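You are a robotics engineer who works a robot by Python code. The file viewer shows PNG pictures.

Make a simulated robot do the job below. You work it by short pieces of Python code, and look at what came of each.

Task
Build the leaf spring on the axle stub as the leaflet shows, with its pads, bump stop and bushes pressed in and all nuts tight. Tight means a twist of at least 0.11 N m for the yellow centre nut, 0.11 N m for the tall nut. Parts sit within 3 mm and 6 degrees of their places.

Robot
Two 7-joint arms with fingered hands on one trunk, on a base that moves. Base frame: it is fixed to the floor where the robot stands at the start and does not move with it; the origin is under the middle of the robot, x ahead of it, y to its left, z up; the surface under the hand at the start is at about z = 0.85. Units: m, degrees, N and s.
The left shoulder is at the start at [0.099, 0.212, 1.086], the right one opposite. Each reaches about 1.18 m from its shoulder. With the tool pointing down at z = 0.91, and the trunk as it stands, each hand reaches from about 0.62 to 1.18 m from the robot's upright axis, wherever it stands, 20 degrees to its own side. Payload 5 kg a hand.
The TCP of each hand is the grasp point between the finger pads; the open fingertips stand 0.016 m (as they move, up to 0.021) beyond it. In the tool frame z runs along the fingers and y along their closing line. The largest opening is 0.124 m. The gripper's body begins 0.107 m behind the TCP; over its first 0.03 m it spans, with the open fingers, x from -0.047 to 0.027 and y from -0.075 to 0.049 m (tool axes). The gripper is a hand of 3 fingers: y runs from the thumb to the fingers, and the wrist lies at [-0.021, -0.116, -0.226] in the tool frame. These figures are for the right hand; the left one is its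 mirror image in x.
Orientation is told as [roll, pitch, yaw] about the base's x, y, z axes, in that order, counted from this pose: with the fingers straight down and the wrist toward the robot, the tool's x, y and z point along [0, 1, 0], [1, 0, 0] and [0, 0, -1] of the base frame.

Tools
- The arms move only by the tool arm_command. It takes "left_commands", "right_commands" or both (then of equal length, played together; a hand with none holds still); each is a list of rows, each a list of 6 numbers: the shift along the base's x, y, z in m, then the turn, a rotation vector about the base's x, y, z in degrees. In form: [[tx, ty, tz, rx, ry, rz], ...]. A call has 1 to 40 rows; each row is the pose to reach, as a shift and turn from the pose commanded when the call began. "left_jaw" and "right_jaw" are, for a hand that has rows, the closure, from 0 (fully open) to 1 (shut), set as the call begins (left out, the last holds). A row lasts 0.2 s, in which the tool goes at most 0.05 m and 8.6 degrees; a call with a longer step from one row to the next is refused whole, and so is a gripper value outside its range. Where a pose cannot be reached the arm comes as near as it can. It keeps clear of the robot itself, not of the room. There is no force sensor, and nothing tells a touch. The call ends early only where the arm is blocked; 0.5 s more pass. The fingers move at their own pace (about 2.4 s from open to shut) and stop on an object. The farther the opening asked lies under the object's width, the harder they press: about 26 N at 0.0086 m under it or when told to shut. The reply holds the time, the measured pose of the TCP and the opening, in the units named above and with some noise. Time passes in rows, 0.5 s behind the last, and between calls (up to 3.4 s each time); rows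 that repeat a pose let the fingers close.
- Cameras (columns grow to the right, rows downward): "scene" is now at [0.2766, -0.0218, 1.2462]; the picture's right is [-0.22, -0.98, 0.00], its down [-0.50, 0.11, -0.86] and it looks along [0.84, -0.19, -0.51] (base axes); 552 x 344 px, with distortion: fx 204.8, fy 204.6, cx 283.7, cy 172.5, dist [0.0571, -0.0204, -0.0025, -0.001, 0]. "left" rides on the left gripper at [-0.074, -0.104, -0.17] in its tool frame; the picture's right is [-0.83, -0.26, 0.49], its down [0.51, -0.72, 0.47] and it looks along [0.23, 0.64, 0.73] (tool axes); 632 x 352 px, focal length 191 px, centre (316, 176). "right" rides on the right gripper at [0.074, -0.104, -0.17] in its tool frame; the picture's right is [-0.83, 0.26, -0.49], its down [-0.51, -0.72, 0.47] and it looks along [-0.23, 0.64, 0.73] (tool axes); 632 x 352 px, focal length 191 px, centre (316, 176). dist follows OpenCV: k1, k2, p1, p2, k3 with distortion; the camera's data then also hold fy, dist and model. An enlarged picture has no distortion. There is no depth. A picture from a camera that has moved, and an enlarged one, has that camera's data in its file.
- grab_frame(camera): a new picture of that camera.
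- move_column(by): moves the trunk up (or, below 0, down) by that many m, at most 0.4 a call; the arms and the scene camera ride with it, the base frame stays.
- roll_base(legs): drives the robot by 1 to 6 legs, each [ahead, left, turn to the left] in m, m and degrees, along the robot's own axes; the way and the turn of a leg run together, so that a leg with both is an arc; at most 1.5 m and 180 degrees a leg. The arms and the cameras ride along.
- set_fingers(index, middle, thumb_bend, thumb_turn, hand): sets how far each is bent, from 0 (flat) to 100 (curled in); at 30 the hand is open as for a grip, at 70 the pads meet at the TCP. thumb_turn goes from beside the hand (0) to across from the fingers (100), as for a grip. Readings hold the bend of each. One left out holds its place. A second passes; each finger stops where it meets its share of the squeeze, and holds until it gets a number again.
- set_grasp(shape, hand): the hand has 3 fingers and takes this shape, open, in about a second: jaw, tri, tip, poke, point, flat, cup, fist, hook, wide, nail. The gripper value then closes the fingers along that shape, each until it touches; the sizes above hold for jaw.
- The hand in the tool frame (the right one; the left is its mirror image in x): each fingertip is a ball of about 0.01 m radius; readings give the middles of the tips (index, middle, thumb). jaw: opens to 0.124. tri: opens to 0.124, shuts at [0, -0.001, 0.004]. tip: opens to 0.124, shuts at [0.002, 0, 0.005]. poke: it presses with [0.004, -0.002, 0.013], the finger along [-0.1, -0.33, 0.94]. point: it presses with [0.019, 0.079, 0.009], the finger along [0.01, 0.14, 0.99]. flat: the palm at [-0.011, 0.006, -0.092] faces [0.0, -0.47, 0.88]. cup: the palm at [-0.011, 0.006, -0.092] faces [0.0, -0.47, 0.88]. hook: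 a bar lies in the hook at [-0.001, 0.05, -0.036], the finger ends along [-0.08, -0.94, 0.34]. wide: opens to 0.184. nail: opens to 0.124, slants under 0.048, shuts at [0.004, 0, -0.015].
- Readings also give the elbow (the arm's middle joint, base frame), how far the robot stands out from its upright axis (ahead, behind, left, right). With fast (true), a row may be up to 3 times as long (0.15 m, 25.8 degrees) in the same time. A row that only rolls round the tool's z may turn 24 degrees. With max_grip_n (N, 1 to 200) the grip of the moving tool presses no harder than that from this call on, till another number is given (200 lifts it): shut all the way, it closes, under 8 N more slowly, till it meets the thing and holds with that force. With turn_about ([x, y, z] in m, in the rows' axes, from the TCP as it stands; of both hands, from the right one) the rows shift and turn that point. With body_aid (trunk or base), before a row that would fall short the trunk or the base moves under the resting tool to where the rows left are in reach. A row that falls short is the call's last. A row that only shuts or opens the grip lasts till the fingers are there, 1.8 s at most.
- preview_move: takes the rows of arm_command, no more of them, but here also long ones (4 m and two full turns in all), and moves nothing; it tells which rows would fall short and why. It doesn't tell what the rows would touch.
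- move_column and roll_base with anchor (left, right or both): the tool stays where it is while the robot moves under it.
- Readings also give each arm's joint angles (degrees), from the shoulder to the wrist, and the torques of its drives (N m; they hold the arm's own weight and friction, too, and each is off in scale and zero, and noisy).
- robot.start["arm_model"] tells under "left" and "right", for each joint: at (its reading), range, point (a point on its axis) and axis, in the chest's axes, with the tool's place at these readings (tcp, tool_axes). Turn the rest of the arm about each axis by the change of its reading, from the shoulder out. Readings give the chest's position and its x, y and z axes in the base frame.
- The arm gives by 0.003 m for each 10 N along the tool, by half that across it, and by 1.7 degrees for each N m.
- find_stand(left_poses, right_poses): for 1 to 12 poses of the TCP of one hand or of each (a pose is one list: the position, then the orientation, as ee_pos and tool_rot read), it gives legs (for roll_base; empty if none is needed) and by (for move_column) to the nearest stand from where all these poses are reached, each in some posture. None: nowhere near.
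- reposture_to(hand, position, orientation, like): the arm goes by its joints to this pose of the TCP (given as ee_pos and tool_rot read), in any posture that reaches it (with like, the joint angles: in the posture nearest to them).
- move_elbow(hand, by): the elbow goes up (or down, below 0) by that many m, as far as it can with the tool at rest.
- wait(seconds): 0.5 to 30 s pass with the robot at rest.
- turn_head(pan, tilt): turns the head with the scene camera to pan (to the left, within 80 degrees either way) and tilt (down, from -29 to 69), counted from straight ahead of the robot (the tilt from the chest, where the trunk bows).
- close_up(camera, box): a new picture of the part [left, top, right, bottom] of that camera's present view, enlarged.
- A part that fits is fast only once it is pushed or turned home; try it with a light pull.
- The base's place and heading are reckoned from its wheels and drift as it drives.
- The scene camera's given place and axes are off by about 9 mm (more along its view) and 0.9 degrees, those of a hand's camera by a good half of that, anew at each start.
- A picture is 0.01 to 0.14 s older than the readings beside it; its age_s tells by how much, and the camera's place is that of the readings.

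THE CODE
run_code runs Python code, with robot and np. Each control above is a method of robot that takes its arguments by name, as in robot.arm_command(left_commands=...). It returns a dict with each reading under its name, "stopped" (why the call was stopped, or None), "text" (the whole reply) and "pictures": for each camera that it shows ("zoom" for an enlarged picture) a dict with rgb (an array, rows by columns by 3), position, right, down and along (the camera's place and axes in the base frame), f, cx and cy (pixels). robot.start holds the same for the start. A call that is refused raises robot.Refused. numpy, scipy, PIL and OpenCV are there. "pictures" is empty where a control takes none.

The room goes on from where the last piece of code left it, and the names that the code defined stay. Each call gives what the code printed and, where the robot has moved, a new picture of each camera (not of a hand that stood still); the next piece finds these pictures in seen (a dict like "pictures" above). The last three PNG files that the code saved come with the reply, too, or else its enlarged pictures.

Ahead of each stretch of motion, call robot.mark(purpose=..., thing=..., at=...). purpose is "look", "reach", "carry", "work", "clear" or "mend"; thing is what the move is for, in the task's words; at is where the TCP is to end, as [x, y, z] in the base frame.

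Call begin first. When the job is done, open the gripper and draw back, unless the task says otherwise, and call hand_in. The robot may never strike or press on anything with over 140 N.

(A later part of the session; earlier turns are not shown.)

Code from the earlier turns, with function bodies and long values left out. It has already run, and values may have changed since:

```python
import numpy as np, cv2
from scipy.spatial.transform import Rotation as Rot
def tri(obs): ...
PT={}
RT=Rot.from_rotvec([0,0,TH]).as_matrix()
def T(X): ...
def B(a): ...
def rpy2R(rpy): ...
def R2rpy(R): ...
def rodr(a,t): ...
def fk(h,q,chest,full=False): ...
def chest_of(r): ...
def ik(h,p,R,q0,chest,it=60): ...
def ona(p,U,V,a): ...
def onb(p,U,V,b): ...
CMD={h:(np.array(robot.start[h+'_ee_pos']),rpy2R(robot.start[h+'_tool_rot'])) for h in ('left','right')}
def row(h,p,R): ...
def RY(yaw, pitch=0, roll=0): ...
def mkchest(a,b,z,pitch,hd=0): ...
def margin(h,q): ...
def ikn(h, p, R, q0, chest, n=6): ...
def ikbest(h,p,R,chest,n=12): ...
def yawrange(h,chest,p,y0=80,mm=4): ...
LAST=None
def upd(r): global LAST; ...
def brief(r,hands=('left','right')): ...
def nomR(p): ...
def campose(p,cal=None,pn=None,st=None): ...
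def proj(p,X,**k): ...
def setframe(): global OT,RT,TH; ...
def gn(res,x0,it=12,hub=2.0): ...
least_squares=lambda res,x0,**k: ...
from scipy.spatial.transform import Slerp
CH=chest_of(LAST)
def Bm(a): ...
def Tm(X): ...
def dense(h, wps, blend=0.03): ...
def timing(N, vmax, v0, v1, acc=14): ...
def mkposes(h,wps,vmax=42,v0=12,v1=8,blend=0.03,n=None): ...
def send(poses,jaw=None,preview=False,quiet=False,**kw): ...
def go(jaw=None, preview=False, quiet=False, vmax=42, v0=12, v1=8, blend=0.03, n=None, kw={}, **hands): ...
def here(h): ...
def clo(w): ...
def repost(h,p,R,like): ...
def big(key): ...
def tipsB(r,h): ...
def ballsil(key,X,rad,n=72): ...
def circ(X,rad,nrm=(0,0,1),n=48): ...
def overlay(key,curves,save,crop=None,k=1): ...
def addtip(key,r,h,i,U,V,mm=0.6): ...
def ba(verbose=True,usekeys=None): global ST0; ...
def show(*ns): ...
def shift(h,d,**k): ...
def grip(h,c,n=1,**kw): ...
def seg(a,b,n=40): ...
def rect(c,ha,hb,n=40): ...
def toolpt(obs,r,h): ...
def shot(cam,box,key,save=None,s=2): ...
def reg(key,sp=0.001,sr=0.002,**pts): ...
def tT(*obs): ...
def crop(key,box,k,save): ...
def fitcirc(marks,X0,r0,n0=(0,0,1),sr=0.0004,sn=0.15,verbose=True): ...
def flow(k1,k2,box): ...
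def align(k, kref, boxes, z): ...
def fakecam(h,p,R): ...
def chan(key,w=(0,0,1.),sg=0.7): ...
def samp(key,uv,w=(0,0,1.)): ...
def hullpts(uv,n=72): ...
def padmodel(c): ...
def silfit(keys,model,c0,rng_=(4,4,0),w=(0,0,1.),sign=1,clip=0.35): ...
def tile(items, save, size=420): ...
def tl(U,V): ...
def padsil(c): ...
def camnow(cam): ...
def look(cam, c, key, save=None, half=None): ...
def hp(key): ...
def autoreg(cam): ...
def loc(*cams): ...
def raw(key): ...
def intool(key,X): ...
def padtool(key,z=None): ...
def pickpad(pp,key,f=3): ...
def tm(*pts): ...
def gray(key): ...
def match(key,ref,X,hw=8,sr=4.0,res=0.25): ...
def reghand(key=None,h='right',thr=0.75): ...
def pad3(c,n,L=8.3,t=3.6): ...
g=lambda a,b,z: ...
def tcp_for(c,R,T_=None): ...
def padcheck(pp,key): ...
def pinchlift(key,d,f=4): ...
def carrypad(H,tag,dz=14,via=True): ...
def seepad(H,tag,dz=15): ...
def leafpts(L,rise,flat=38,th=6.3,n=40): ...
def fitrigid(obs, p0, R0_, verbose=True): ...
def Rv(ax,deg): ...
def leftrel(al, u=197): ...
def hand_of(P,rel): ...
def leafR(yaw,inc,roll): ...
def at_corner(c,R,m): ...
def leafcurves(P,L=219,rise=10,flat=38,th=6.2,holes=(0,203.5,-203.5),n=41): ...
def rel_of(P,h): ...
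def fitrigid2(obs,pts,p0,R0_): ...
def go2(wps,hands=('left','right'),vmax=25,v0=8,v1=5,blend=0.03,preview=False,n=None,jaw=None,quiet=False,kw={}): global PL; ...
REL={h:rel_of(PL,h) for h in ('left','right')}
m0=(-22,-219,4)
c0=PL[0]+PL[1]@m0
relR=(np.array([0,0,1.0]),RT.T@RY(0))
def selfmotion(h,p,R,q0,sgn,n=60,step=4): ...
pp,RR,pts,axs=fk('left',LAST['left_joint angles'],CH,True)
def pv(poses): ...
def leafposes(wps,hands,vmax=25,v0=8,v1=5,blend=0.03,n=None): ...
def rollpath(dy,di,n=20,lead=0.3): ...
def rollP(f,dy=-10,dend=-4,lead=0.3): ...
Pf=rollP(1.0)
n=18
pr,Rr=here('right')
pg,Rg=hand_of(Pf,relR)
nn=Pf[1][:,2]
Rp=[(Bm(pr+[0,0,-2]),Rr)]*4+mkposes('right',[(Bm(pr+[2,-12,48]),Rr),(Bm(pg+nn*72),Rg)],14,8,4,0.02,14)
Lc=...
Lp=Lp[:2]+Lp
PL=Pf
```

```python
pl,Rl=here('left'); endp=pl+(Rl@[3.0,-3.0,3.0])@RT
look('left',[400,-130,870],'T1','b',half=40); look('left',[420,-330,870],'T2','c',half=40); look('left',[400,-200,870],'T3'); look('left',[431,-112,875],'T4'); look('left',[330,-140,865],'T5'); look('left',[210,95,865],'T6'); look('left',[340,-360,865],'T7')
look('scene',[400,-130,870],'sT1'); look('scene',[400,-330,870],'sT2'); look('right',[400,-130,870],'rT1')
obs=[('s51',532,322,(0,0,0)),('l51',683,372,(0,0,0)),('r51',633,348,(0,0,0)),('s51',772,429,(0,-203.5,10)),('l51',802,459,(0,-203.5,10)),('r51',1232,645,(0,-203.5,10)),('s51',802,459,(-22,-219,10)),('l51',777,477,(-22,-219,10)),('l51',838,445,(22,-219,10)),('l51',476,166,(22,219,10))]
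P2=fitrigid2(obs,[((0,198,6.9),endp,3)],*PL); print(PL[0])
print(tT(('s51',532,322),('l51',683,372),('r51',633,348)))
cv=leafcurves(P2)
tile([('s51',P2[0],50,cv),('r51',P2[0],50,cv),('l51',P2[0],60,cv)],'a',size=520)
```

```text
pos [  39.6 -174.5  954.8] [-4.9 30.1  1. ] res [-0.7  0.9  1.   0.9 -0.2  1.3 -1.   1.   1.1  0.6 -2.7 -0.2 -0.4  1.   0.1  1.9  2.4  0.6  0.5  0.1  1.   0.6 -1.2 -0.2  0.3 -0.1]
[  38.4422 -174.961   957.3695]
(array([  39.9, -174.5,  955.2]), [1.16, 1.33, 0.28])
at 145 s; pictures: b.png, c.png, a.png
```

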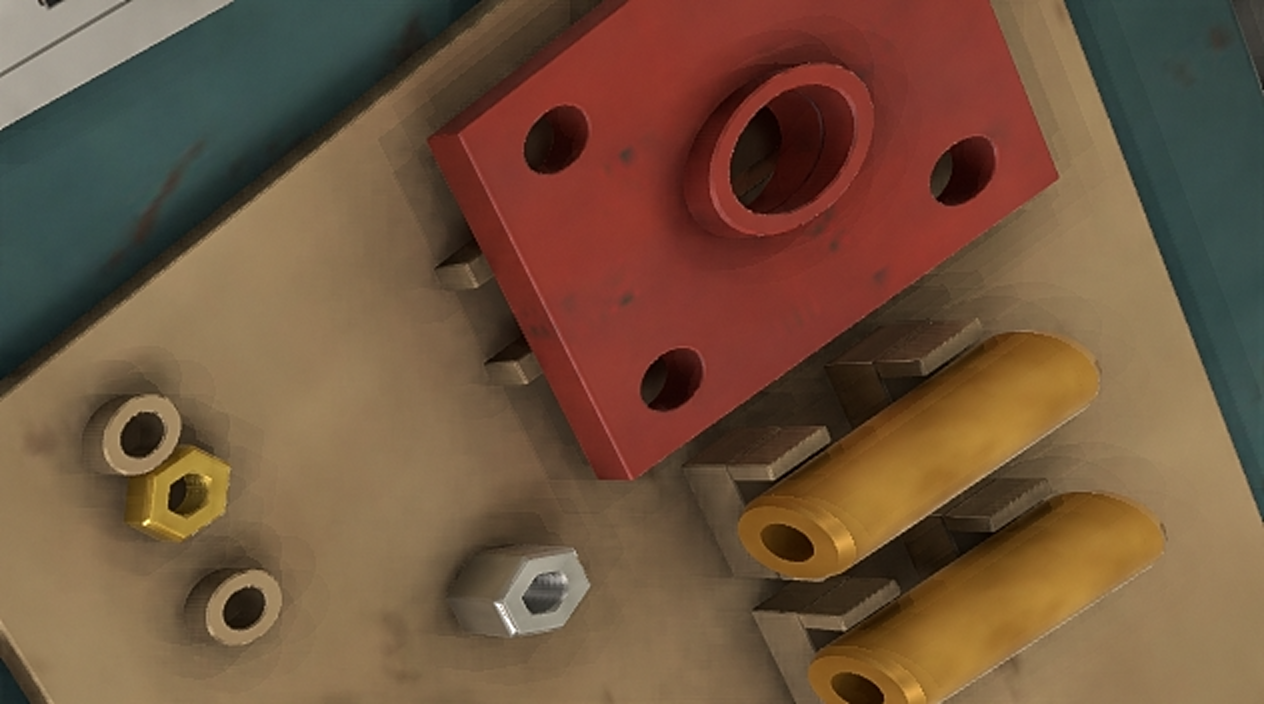

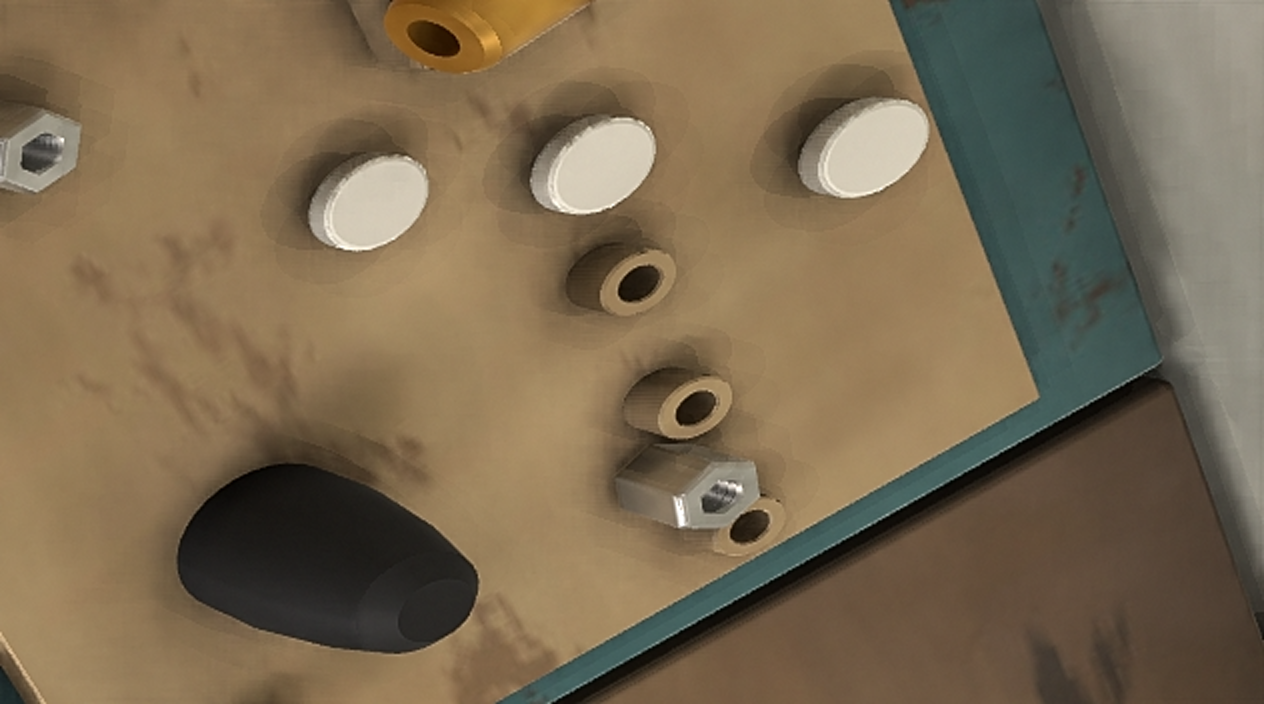

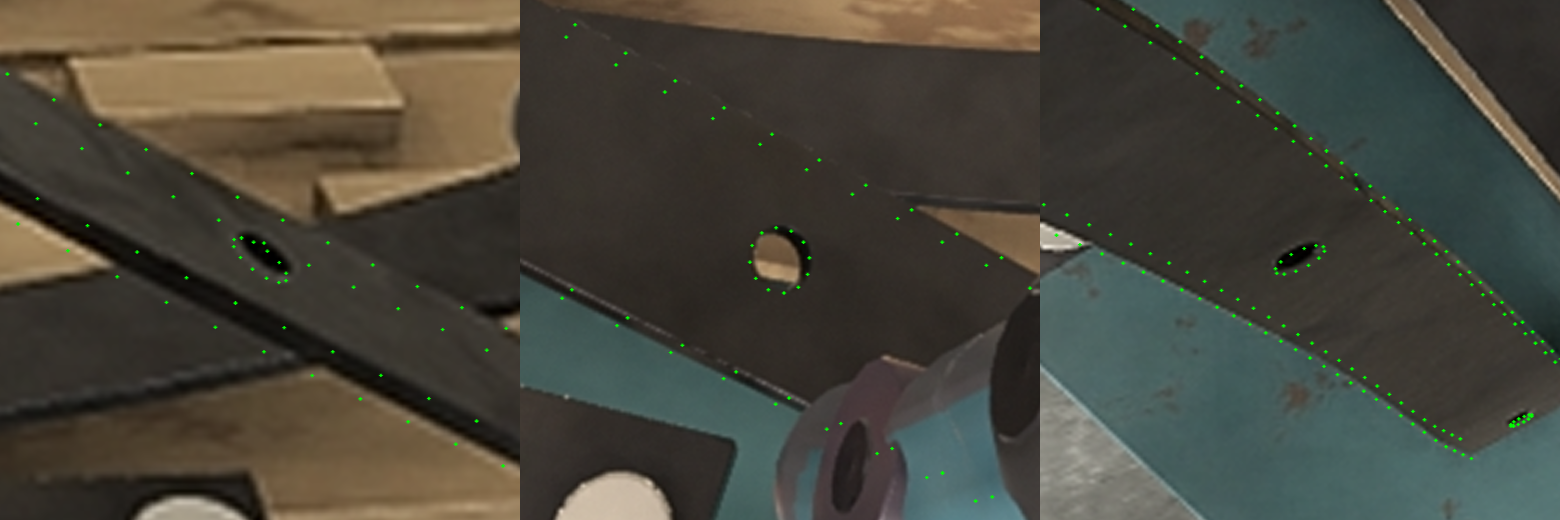

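```python
PL=P2; REL['left']=rel_of(PL,'left')
relR=(np.array([0.3,1.5,1.8]),RT.T@RY(0))
pg,Rg=hand_of(PL,relR); nn=PL[1][:,2]
robot.mark(purpose='mend',thing='third leaf: grip its middle anew',at=list(Bm(pg)))
r=go(right=[(pg+nn*25,Rg),(pg,Rg)],vmax=18,v0=8,v1=4,blend=0.005,jaw={'right':clo(53)})
loc('scene')
look('scene',PL[0],'s52'); look('left',PL[0],'l52'); look('right',PL[0],'r52')
cv=leafcurves(PL,th=5.3); tips=tipsB(LAST,'right')
print([(PL[1].T@(Tm(t)-PL[0])).round(1) for t in tips])
tile([(k,PL[0],50,cv+[np.array(tips)]) for k in ('s52','l52','r52')],'a',size=520)
```

```text
clock 146.6 stopped None
right T [  41.1 -174.6  956.9] rpy [30.1  0.9 -4.6] w 0.0535 jaw bend [53.0, 53.0, 53.0, 100.0] 
   tips [[0.0084, 0.036, 0.0056], [-0.0163, 0.0368, 0.005], [0.0005, -0.0372, 0.003]] 
   q [116.3, 65.4, -71.0, 126.3, 68.5, -61.4, 78.9] tau [26.72, 4.06, 15.6, -0.76, -0.55, 1.28, -0.06] elbow [-0.334 -0.653  1.062]
autoreg [('scene', 88)]
[array([37.5,  9.4, -3.8]), array([ 38.2, -15.3,  -3.2]), array([-35.8,   1.7,  -1.2])]
at 147 s; pictures: scene, right, a.png
```

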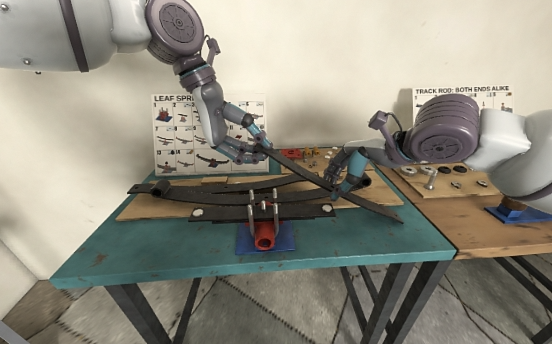

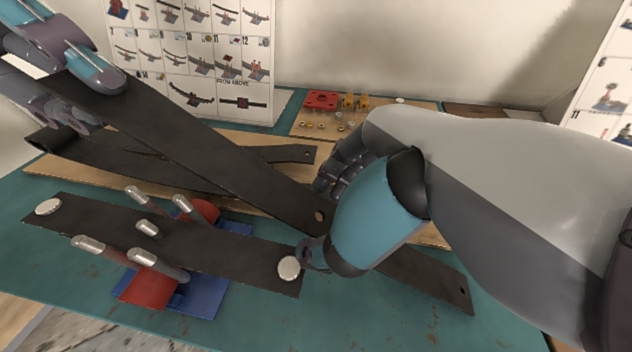

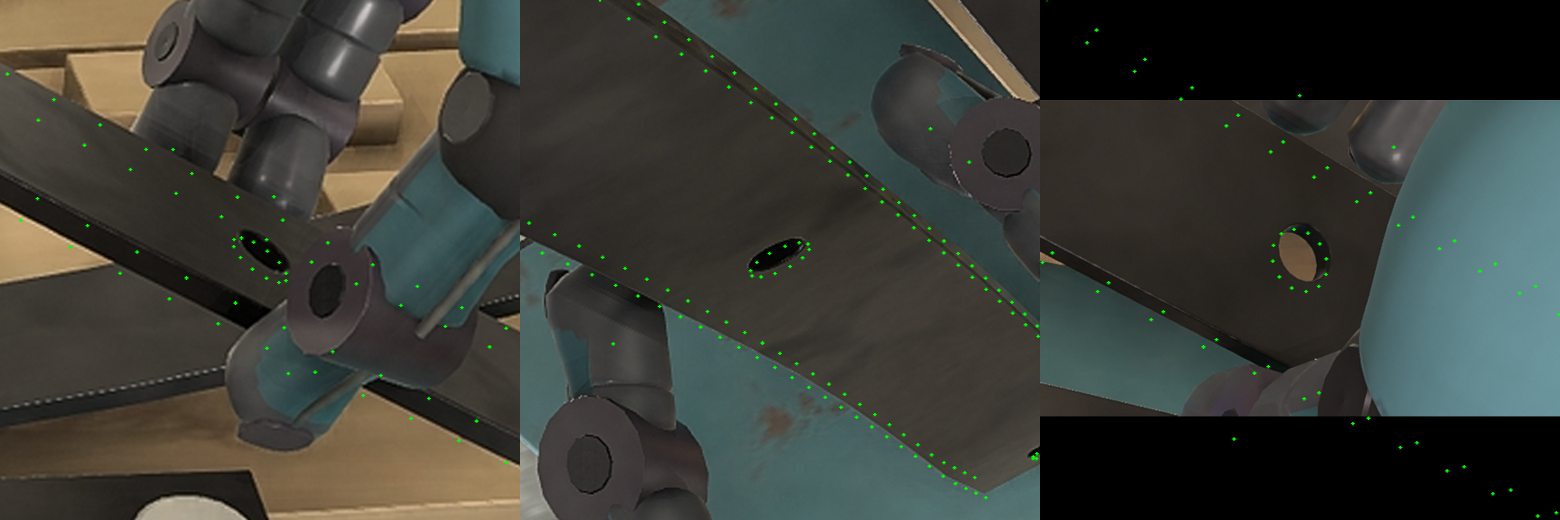

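```python
X,e=tT(tl(264,252),tl(776,255),tl(1305,253)); t=intool('r52',Bm(X)); print(X,e,t.round(1))
X,e=tT(tl(264,252),tl(1305,253)); print(X,e,intool('r52',Bm(X)).round(1))
X,e=tT(tl(776,255),tl(1305,253)); print(X,e,intool('r52',Bm(X)).round(1))
```

```text
[  40.3 -174.7  955.3] [0.99, 1.72, 0.81] [-1.  -0.8  1.3]
[  40.6 -175.4  956. ] [0.08, 0.08] [-1.2 -0.4  0.4]
[  40.4 -174.5  954.5] [1.21, 1.21] [-1.2 -0.7  2.1]
at 147 s; pictures: none, as the robot has not moved
```

```python
r=grip('right',1.0,n=3,max_grip_n=200)
PL=(np.array([40.3,-174.8,955.3]),PL[1]); REL={h:rel_of(PL,h) for h in ('left','right')}
W=[(np.array([36,-160,990.]),leafR(-4,22,0)),(np.array([10,-45,1005.]),leafR(-1,6,0)),(np.array([0,0,997.]),np.eye(3)),(np.array([0,0,979.]),np.eye(3))]
t=pv(leafposes(W,('left','right'))); print(t)
if 'every row' in t and LAST['right_gripper_width']>0.035:
    robot.mark(purpose='carry',thing='third leaf',at=list(Bm([0,2,930])))
    r=go2(W,vmax=24,v0=5,v1=4)
    loc('scene')
    look('scene',[0,0,970],'s53','a',half=75); look('left',[0,0,965],'l53','b',half=50); look('right',[0,0,970],'r53','c',half=50)
```

```text
clock 148.2 stopped None
right T [  41.  -174.6  956.8] rpy [30.1  0.9 -4.6] w 0.039 jaw bend [59.0, 59.0, 57.0, 100.0] 
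   tips [[0.0086, 0.0264, 0.0044], [-0.016, 0.0267, 0.0042], [-0.0002, -0.0322, 0.0037]] 
   q [116.3, 65.4, -71.0, 126.3, 68.5, -61.4, 78.9] tau [27.92, 3.02, 16.67, -1.02, -0.87, 1.3, -0.01] elbow [-0.334 -0.653  1.062]
every row is in reach
clock 151.7 stopped None
left T [ -1.1 199.8 984.9] rpy [-74.2  86.3  15.6] w 0.0003 jaw bend [71.0, 71.0, 68.0, 100.0] 
   tips [[-0.0084, 0.0076, 0.0045], [0.0184, 0.0055, 0.0041], [0.0011, -0.0135, 0.0031]] 
   q [-24.2, 104.0, 58.7, 112.9, 142.7, -57.4, 106.9] tau [24.09, 13.48, 15.21, -0.54, 1.08, 0.92, -0.13] elbow [-0.409  0.65   1.14 ]
right T [ -0.8   1.6 978.7] rpy [ 0.1  0.2 -0.3] w 0.0379 jaw bend [59.0, 59.0, 57.0, 100.0] 
   tips [[0.0086, 0.0264, 0.0044], [-0.016, 0.0267, 0.0042], [-0.0002, -0.0322, 0.0037]] 
   q [133.2, 32.0, -80.8, 123.5, 65.0, -97.3, 87.4] tau [38.81, -0.72, 19.67, -4.18, -2.14, 0.36, 0.27] elbow [-0.134 -0.459  1.142]
autoreg [('scene', 52)]
at 152 s; pictures: scene, right, left, a.png, b.png, c.png
```

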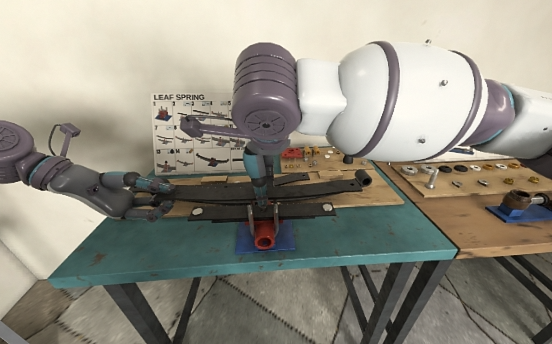

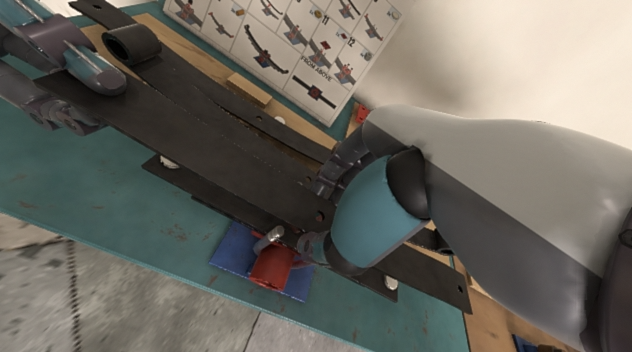

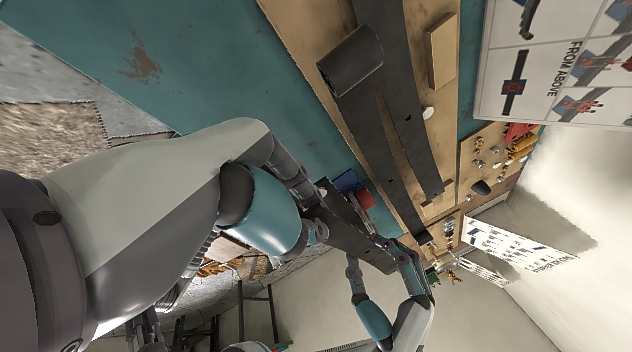

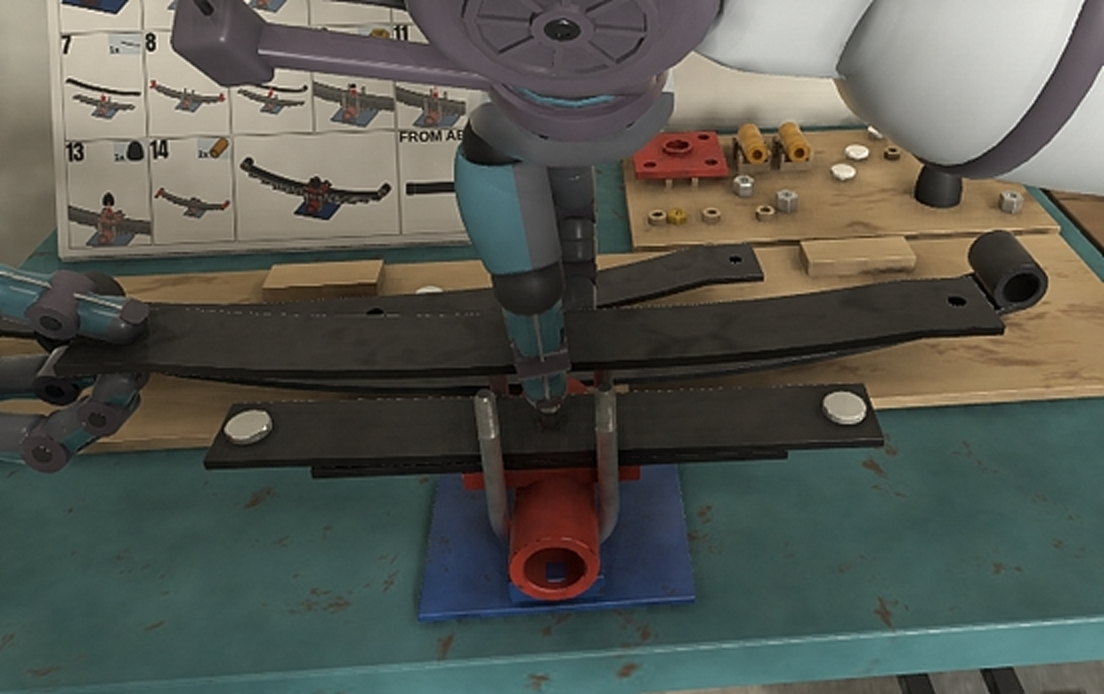

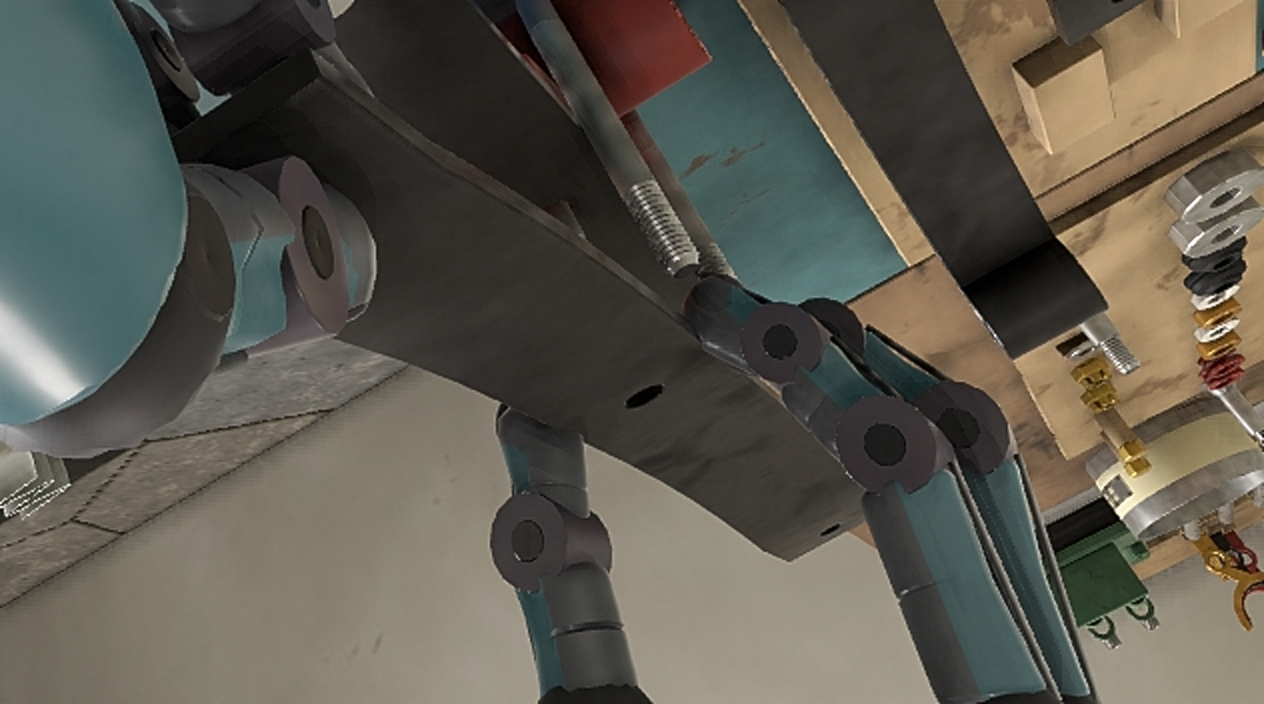

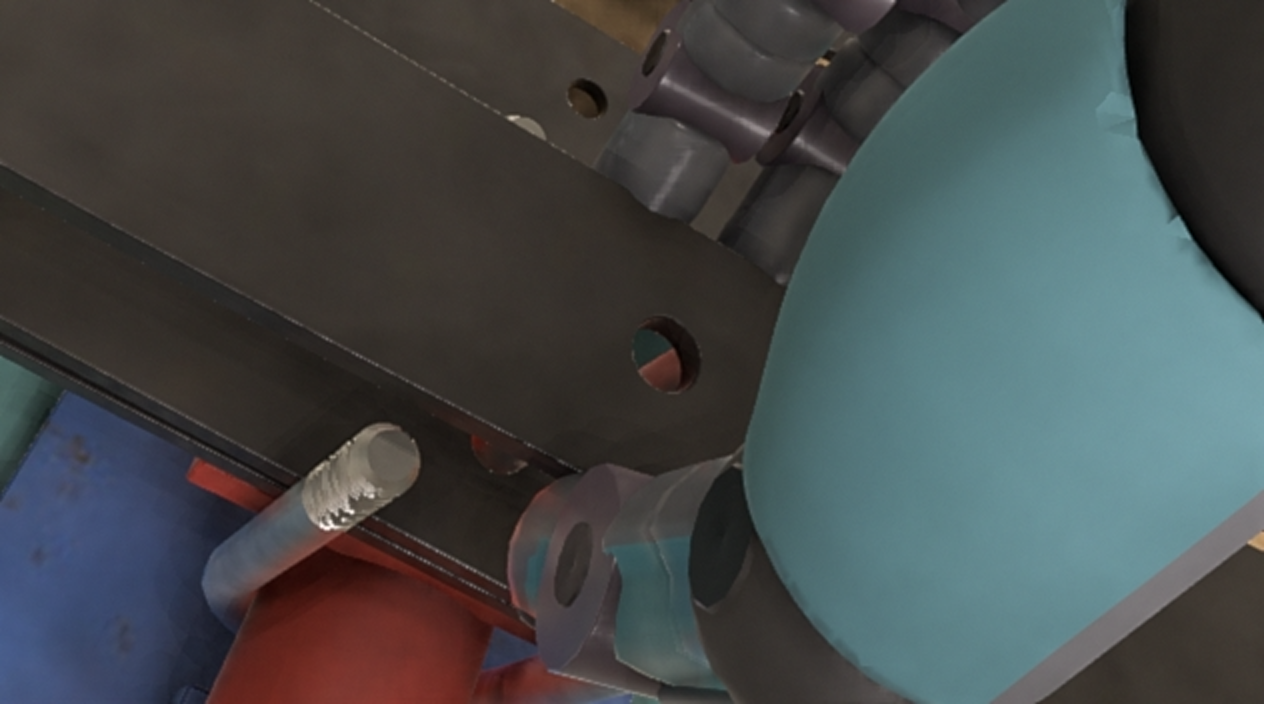

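```python
shot('right',[240,180,490,330],'r53b','a'); look('left',[20,0,960],'l53b','b'); look('scene',[0,0,965],'s53b','c')
```

```text
at 152 s; pictures: a.png, b.png, c.png
```

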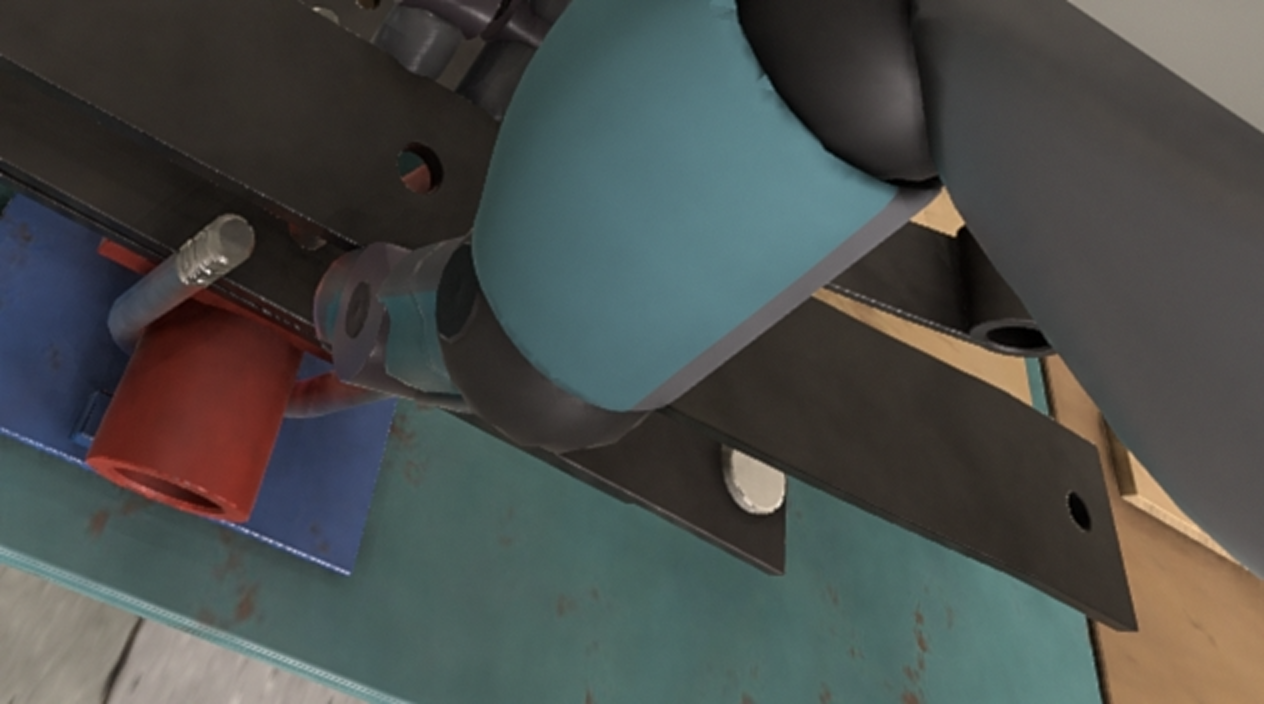

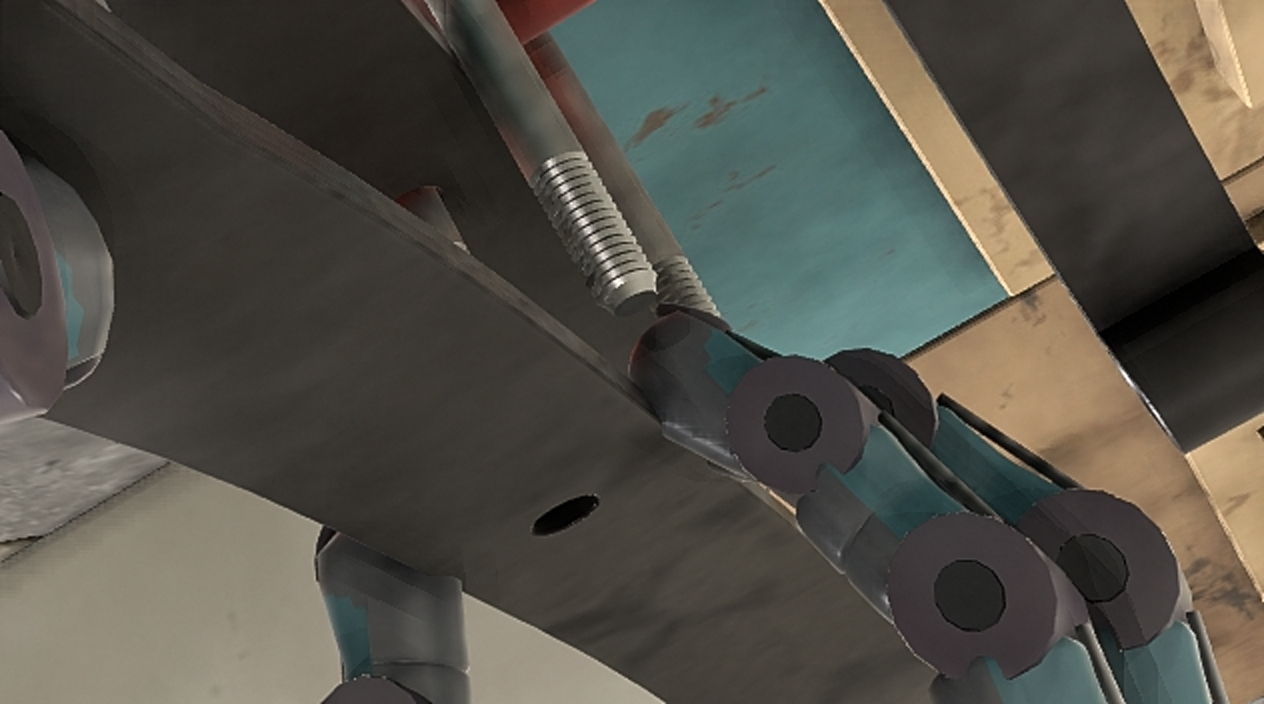

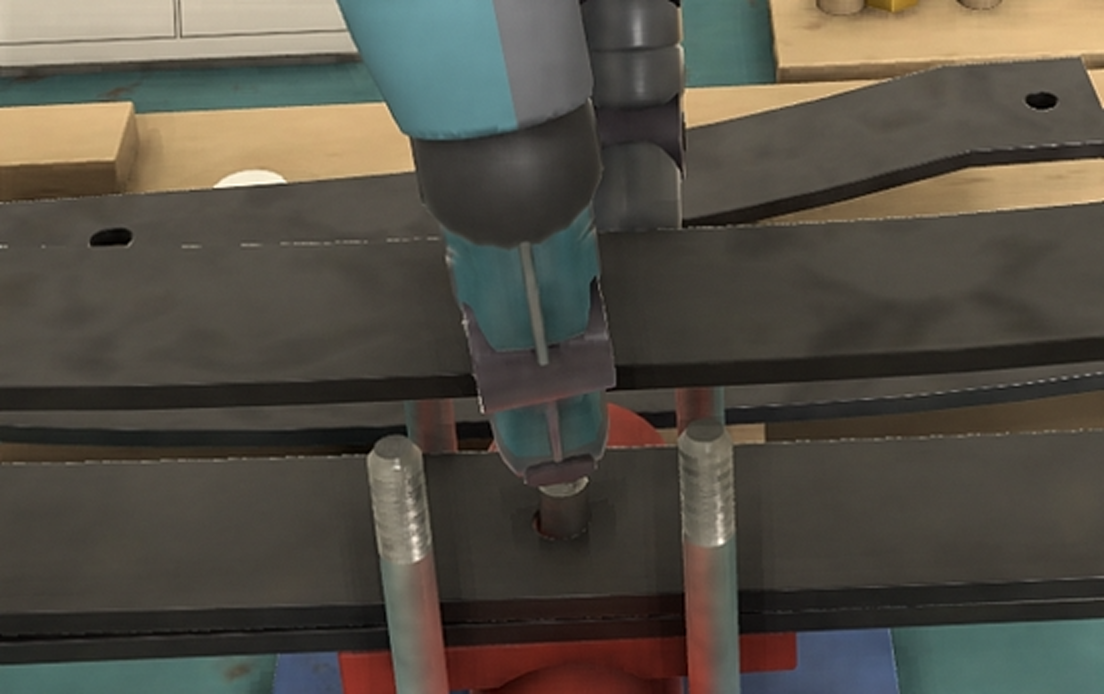

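```python
reg('r53',UFL=(391,456)); reg('r53b',BPfr=(350,570)); reg('l53b',UBL=(637,303),sp=0.0015); reg('s53b',UFL=(394,446),UFR=(704,432)) if False else None
print('scene check',proj('s53b',PT['UFL']),proj('s53b',PT['UFR']))
print(tT(('r53',666,354),('l53b',565,514)), tT(('s53',957,301),('r53b',1079,511)))
obs=[('r53',666,354,(0,0,0)),('l53b',565,514,(0,0,0)),('s53',957,301,(0,-203.5,10)),('r53b',1079,511,(0,-203.5,10)),('l53',831,529,(0,-203.5,10)),('s53',1003,323,(-22,-219,10)),('s53',976,279,(22,-219,10)),('r53b',1097,446,(22,-219,10)),('s53',55,366,(-22,219,10))]
P2=fitrigid2(obs,[],*PL)
cv=leafcurves(P2,th=5.3,n=81)
tile([(k,P2[0],50,cv) for k in ('s53b','l53b','r53')],'a',size=520)
```

```text
reg r53 [ 1.5  0.2  0.3  0.1 -1.1  0.4] res 0.3
reg r53b [ 1.5  0.5  1.2  0.5  0.2 -0.8] res 1.2
reg l53b [ 0.3 -0.6  1.1 -0.7  0.2  0.4] res 0.1
scene check [393.9711 446.1578] [705.386  428.8783]
(array([ -1.1,  -1.2, 977.7]), [0.44, 0.44]) (array([  -2.4, -203.9,  987.9]), [0.7, 0.7])
pos [ -1.   -1.3 977.7] [-0.3  0.1  0.9] res [-0.9  0.8  1.7  0.3  0.9 -0.4 -1.5  0.3  0.1  2.4  2.1  0.5 -1.6 -1.7 -1.1  0.2  0.3  0.7  0.   0.3 -0.1]
at 152 s; pictures: a.png
```

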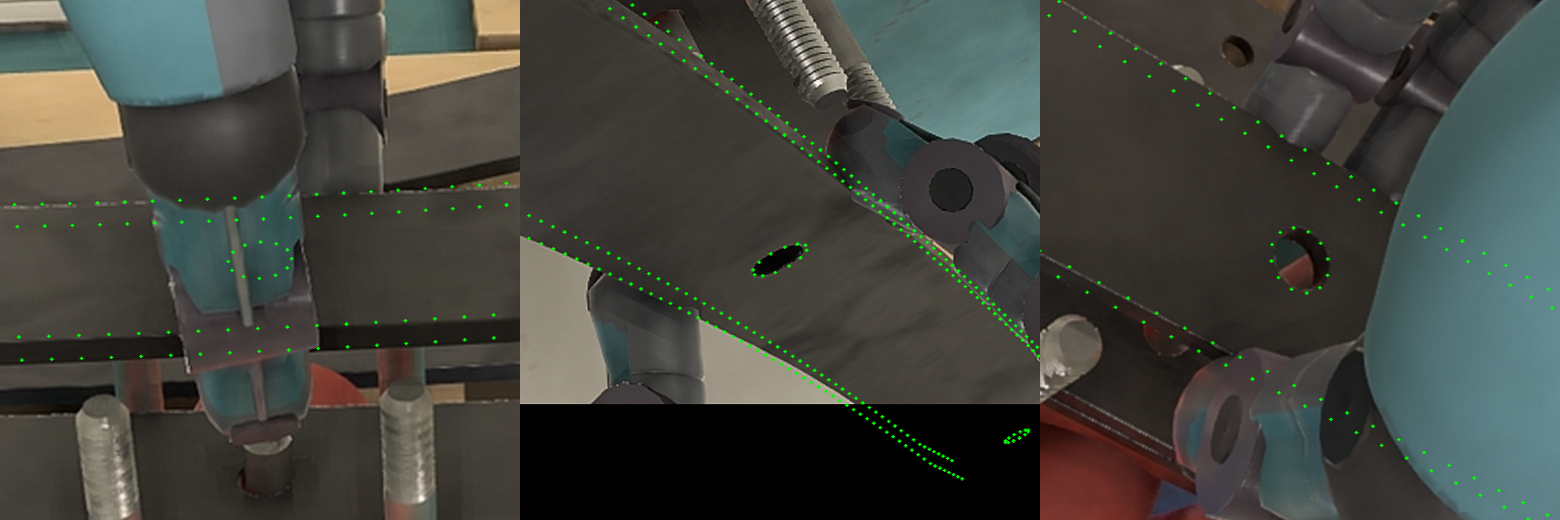

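```python
PL=P2; REL={h:rel_of(PL,h) for h in ('left','right')}
I=np.eye(3)
r=go2([(np.array([0,0,974.]),I),(np.array([0,0,953.]),I)],vmax=7,v0=3,v1=3,blend=0.002)
loc('scene')
look('scene',[0,0,950],'s54'); look('left',[0,0,950],'l54'); look('right',[0,0,950],'r54')
cv=leafcurves(PL,th=5.3,n=81)
tile([(k,PL[0],45,cv[-3:]) for k in ('s54','l54','r54')],'a',size=520)
```

```text
clock 153.2 stopped None
left T [ -1.1 200.9 962.1] rpy [-77.1  85.6  13.2] w 0.0003 jaw bend [71.0, 71.0, 68.0, 100.0] 
   tips [[-0.0084, 0.0076, 0.0045], [0.0184, 0.0055, 0.0041], [0.0011, -0.0135, 0.0031]] 
   q [-26.9, 103.4, 58.5, 113.3, 141.7, -55.2, 104.8] tau [24.55, 12.45, 14.5, -0.59, 0.89, 0.88, -0.12] elbow [-0.408  0.653  1.131]
right T [  0.8   1.5 956.3] rpy [-0.1 -1.   0.2] w 0.0379 jaw bend [59.0, 59.0, 57.0, 100.0] 
   tips [[0.0086, 0.0264, 0.0044], [-0.016, 0.0267, 0.0042], [-0.0002, -0.0322, 0.0037]] 
   q [131.3, 32.1, -82.4, 124.6, 61.1, -96.3, 88.2] tau [39.07, 0.14, 19.12, -3.28, -2.1, 0.23, 0.26] elbow [-0.135 -0.459  1.125]
autoreg [('scene', 43)]
at 153 s; pictures: scene, right, left, a.png
```

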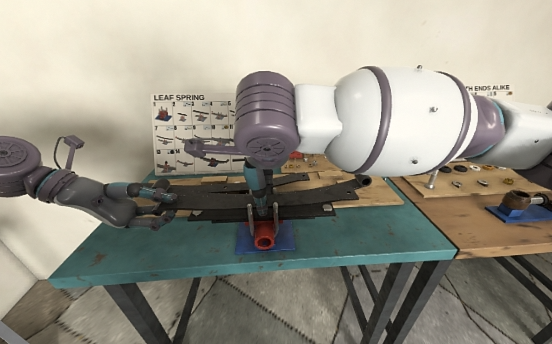

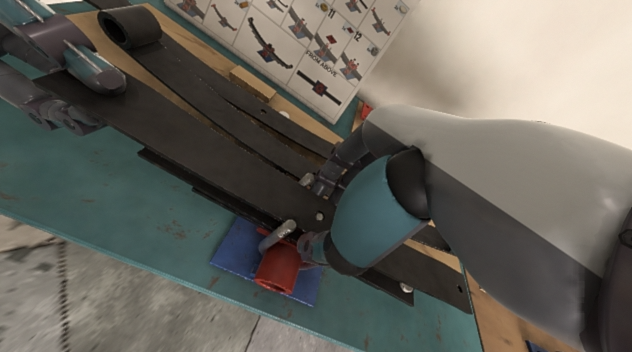

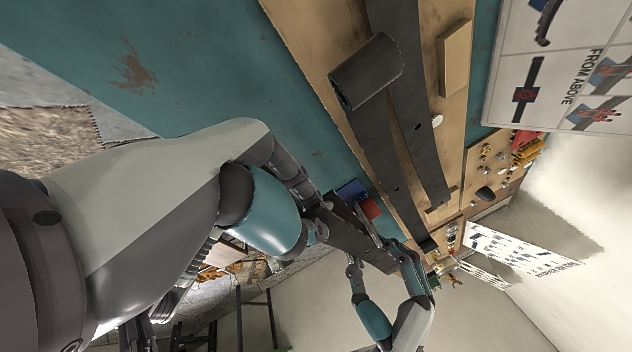

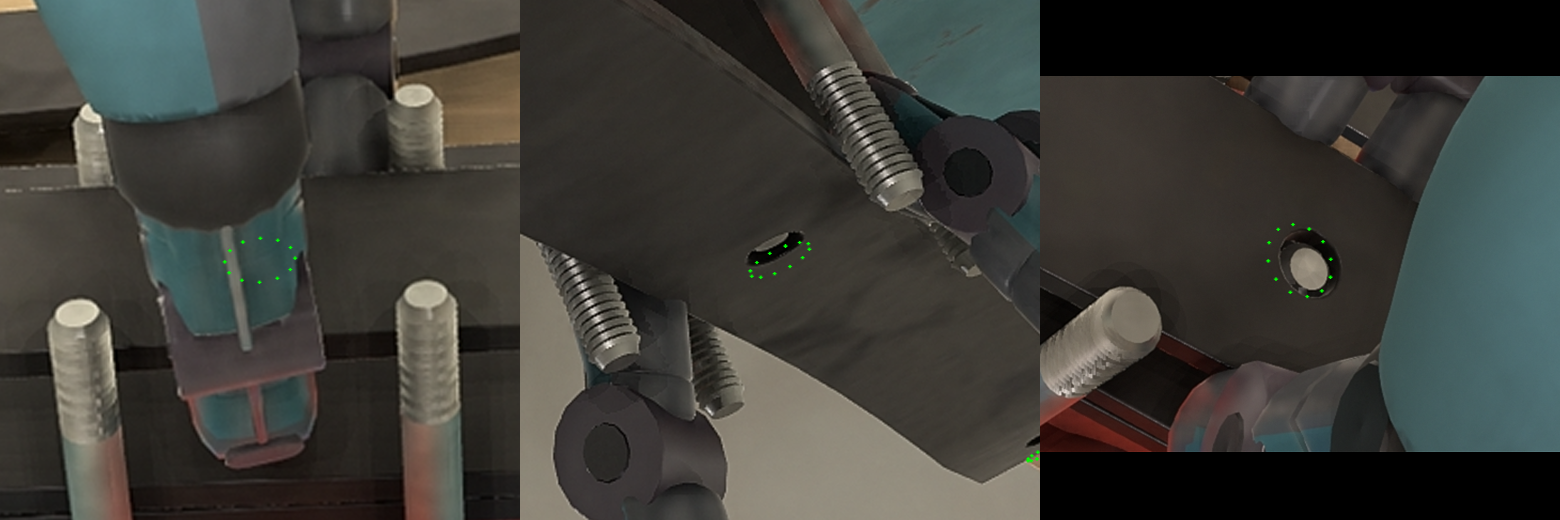

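```python
r=go2([(np.array([0,0,929.0]),I)],vmax=7,v0=4,v1=3)
look('right',[0,0,935],'r55'); loc('scene'); look('scene',[0,0,930],'s55','a',half=62)
pl,Rl=here('left'); pr,Rr=here('right')
print(pv({'left':mkposes('left',[(Bm(pl+[0,50,3]),Rl),(Bm([40,340,1010]),Slerp([0,1],Rot.from_matrix([Rl,RY(-40,-25,-10)]))(0.5).as_matrix()),(Bm([90,440,1080]),RY(-40,-25,-10))])}))
tile([('r55',[0,0,935],45,[]),('s55',[0,0,930],60,[])],'b',size=520)
```

```text
clock 154.5 stopped None
left T [  1.1 201.2 936.6] rpy [-76.6  85.6  13.4] w 0.0012 jaw bend [71.0, 71.0, 67.0, 100.0] 
   tips [[-0.0084, 0.0076, 0.0045], [0.0151, 0.0057, 0.0039], [0.0018, -0.0134, 0.0039]] 
   q [-29.1, 103.9, 57.7, 112.9, 141.8, -53.5, 102.5] tau [24.69, 10.16, 14.62, -1.11, 0.79, 0.8, -0.1] elbow [-0.405  0.649  1.127]
right T [  1.2   1.5 931.5] rpy [-0.1 -0.9  0.4] w 0.0379 jaw bend [59.0, 59.0, 57.0, 100.0] 
   tips [[0.0086, 0.0264, 0.0044], [-0.016, 0.0267, 0.0042], [-0.0002, -0.0322, 0.0037]] 
   q [129.6, 32.4, -84.0, 125.2, 58.7, -95.2, 88.8] tau [39.35, 2.3, 18.39, -2.09, -2.2, -0.6, 0.03] elbow [-0.136 -0.464  1.114]
autoreg [('scene', 30)]
every row is in reach
at 154 s; pictures: scene, right, left, a.png, b.png
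```

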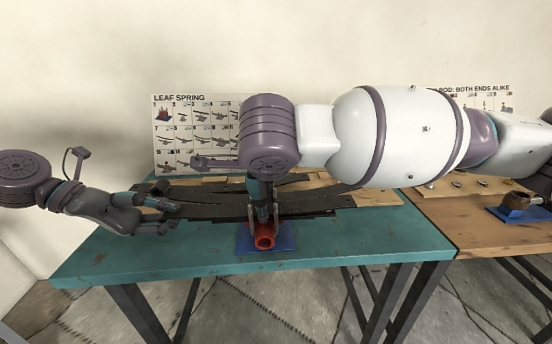

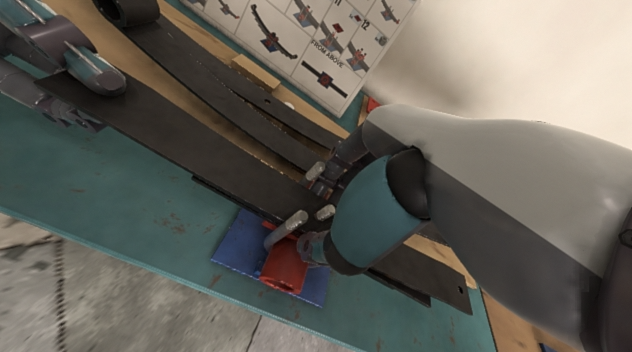

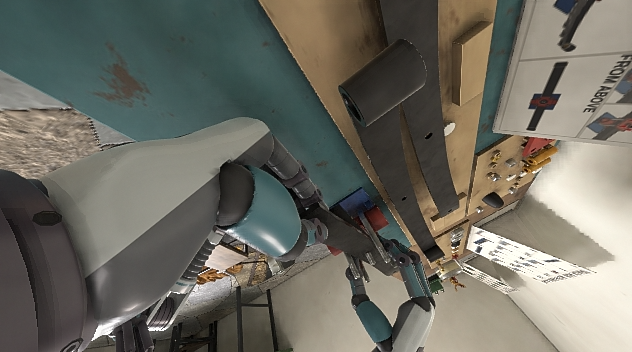

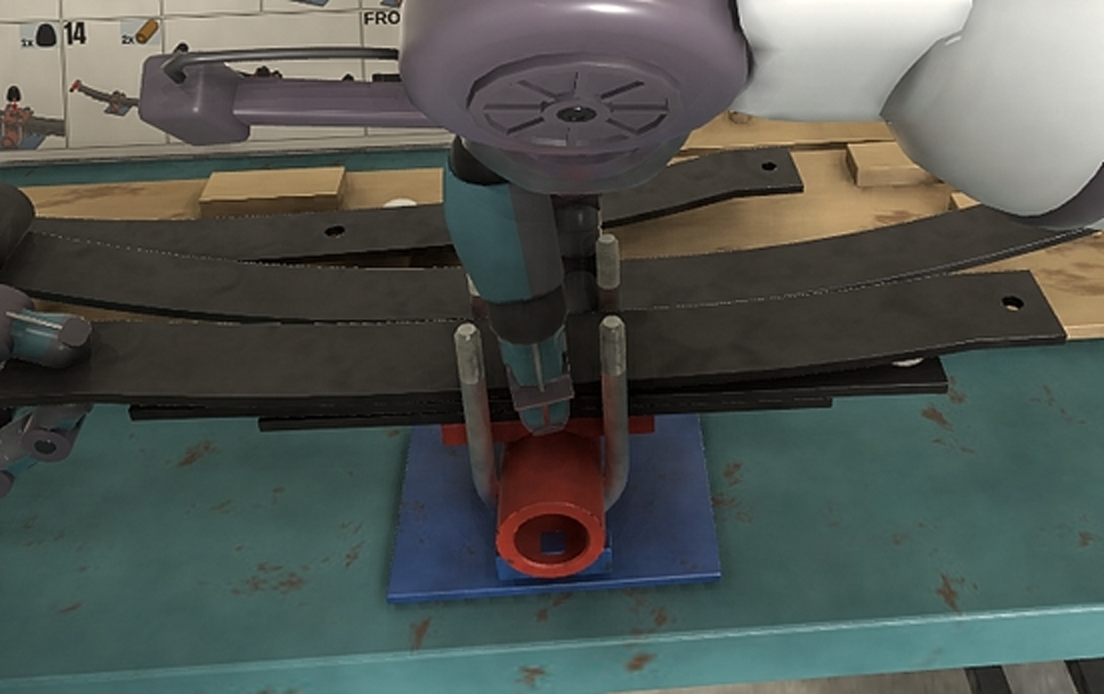

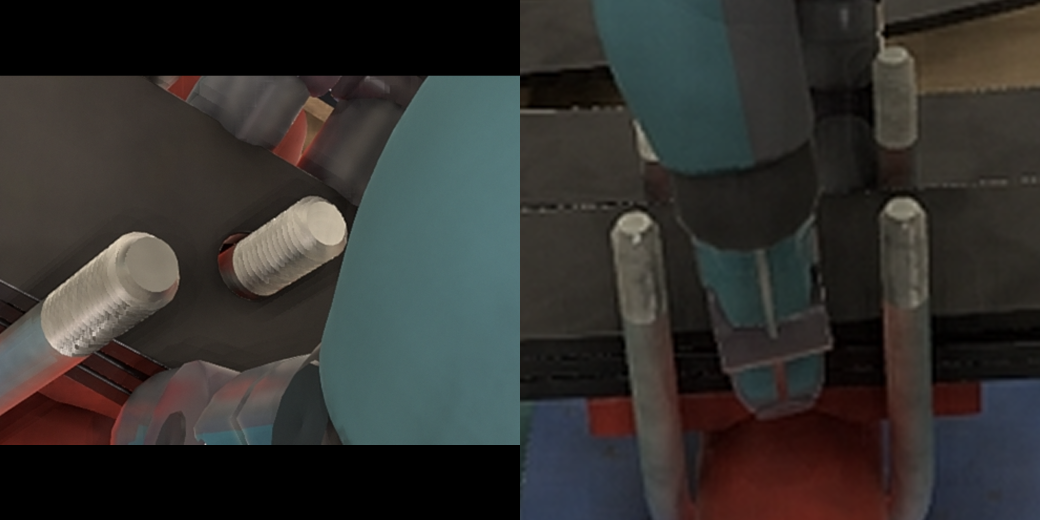

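```python
robot.mark(purpose='clear',thing='third leaf',at=list(Bm([0,2,990])))
r=send({'left':[CMD['left']]*3,'right':[CMD['right']]*3},{'left':clo(26),'right':clo(58)},quiet=True)
Ro=RY(-40,-25,-10)
robot.mark(purpose='reach',thing='second leaf, to square it',at=list(Bm([0.5,-138,926])))
Lp=mkposes('left',[(Bm(pl+[0,55,3]),Rl),(Bm([35,345,1010]),Slerp([0,1],Rot.from_matrix([Rl,Ro]))(0.45).as_matrix()),(Bm([90,440,1080]),Ro)],35,8,8,0.02)
Rp=mkposes('right',[(Bm(pr+[0,0,64]),Rr),(Bm([0.5,-125,995]),RY(0)),(Bm([0.5,-138,965]),RY(0)),(Bm([0.5,-138,926]),RY(0))],30,8,5,0.012,len(Lp))
r=send({'left':Lp,'right':Rp})
loc('scene','left')
look('scene',[0,-100,925],'s56','a',half=50); look('left',[0,0,925],'l56','b',half=50); look('right',[0,-138,925],'r56','c',half=60)
```

```text
clock 162.8 stopped None
left T [  88.4  437.8 1080.1] rpy [-10.1 -25.1 -39.9] w 0.0285 jaw bend [62.0, 62.0, 61.0, 100.0] 
   tips [[-0.0083, 0.0232, 0.0037], [0.016, 0.0233, 0.004], [0.0004, -0.024, 0.0028]] 
   q [-26.2, 97.9, 75.9, 92.8, 136.3, -54.4, -36.7] tau [22.3, 15.75, 15.48, -1.17, 1.16, 1.28, 0.22] elbow [-0.453  0.66   1.125]
right T [   0.8 -137.5  926.4] rpy [-0.1  0.   0.3] w 0.0583 jaw bend [51.0, 51.0, 51.0, 100.0] 
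   tips [[0.0087, 0.0387, 0.0048], [-0.016, 0.0382, 0.0053], [0.0, -0.0403, 0.0044]] 
   q [127.2, 51.1, -81.5, 130.7, 60.3, -88.8, 77.3] tau [29.77, 0.28, 15.08, -2.6, -1.36, 0.17, 0.07] elbow [-0.233 -0.583  1.1  ]
autoreg [('scene', 53), ('left', 100)]
at 163 s; pictures: scene, right, left, a.png, b.png, c.png
```

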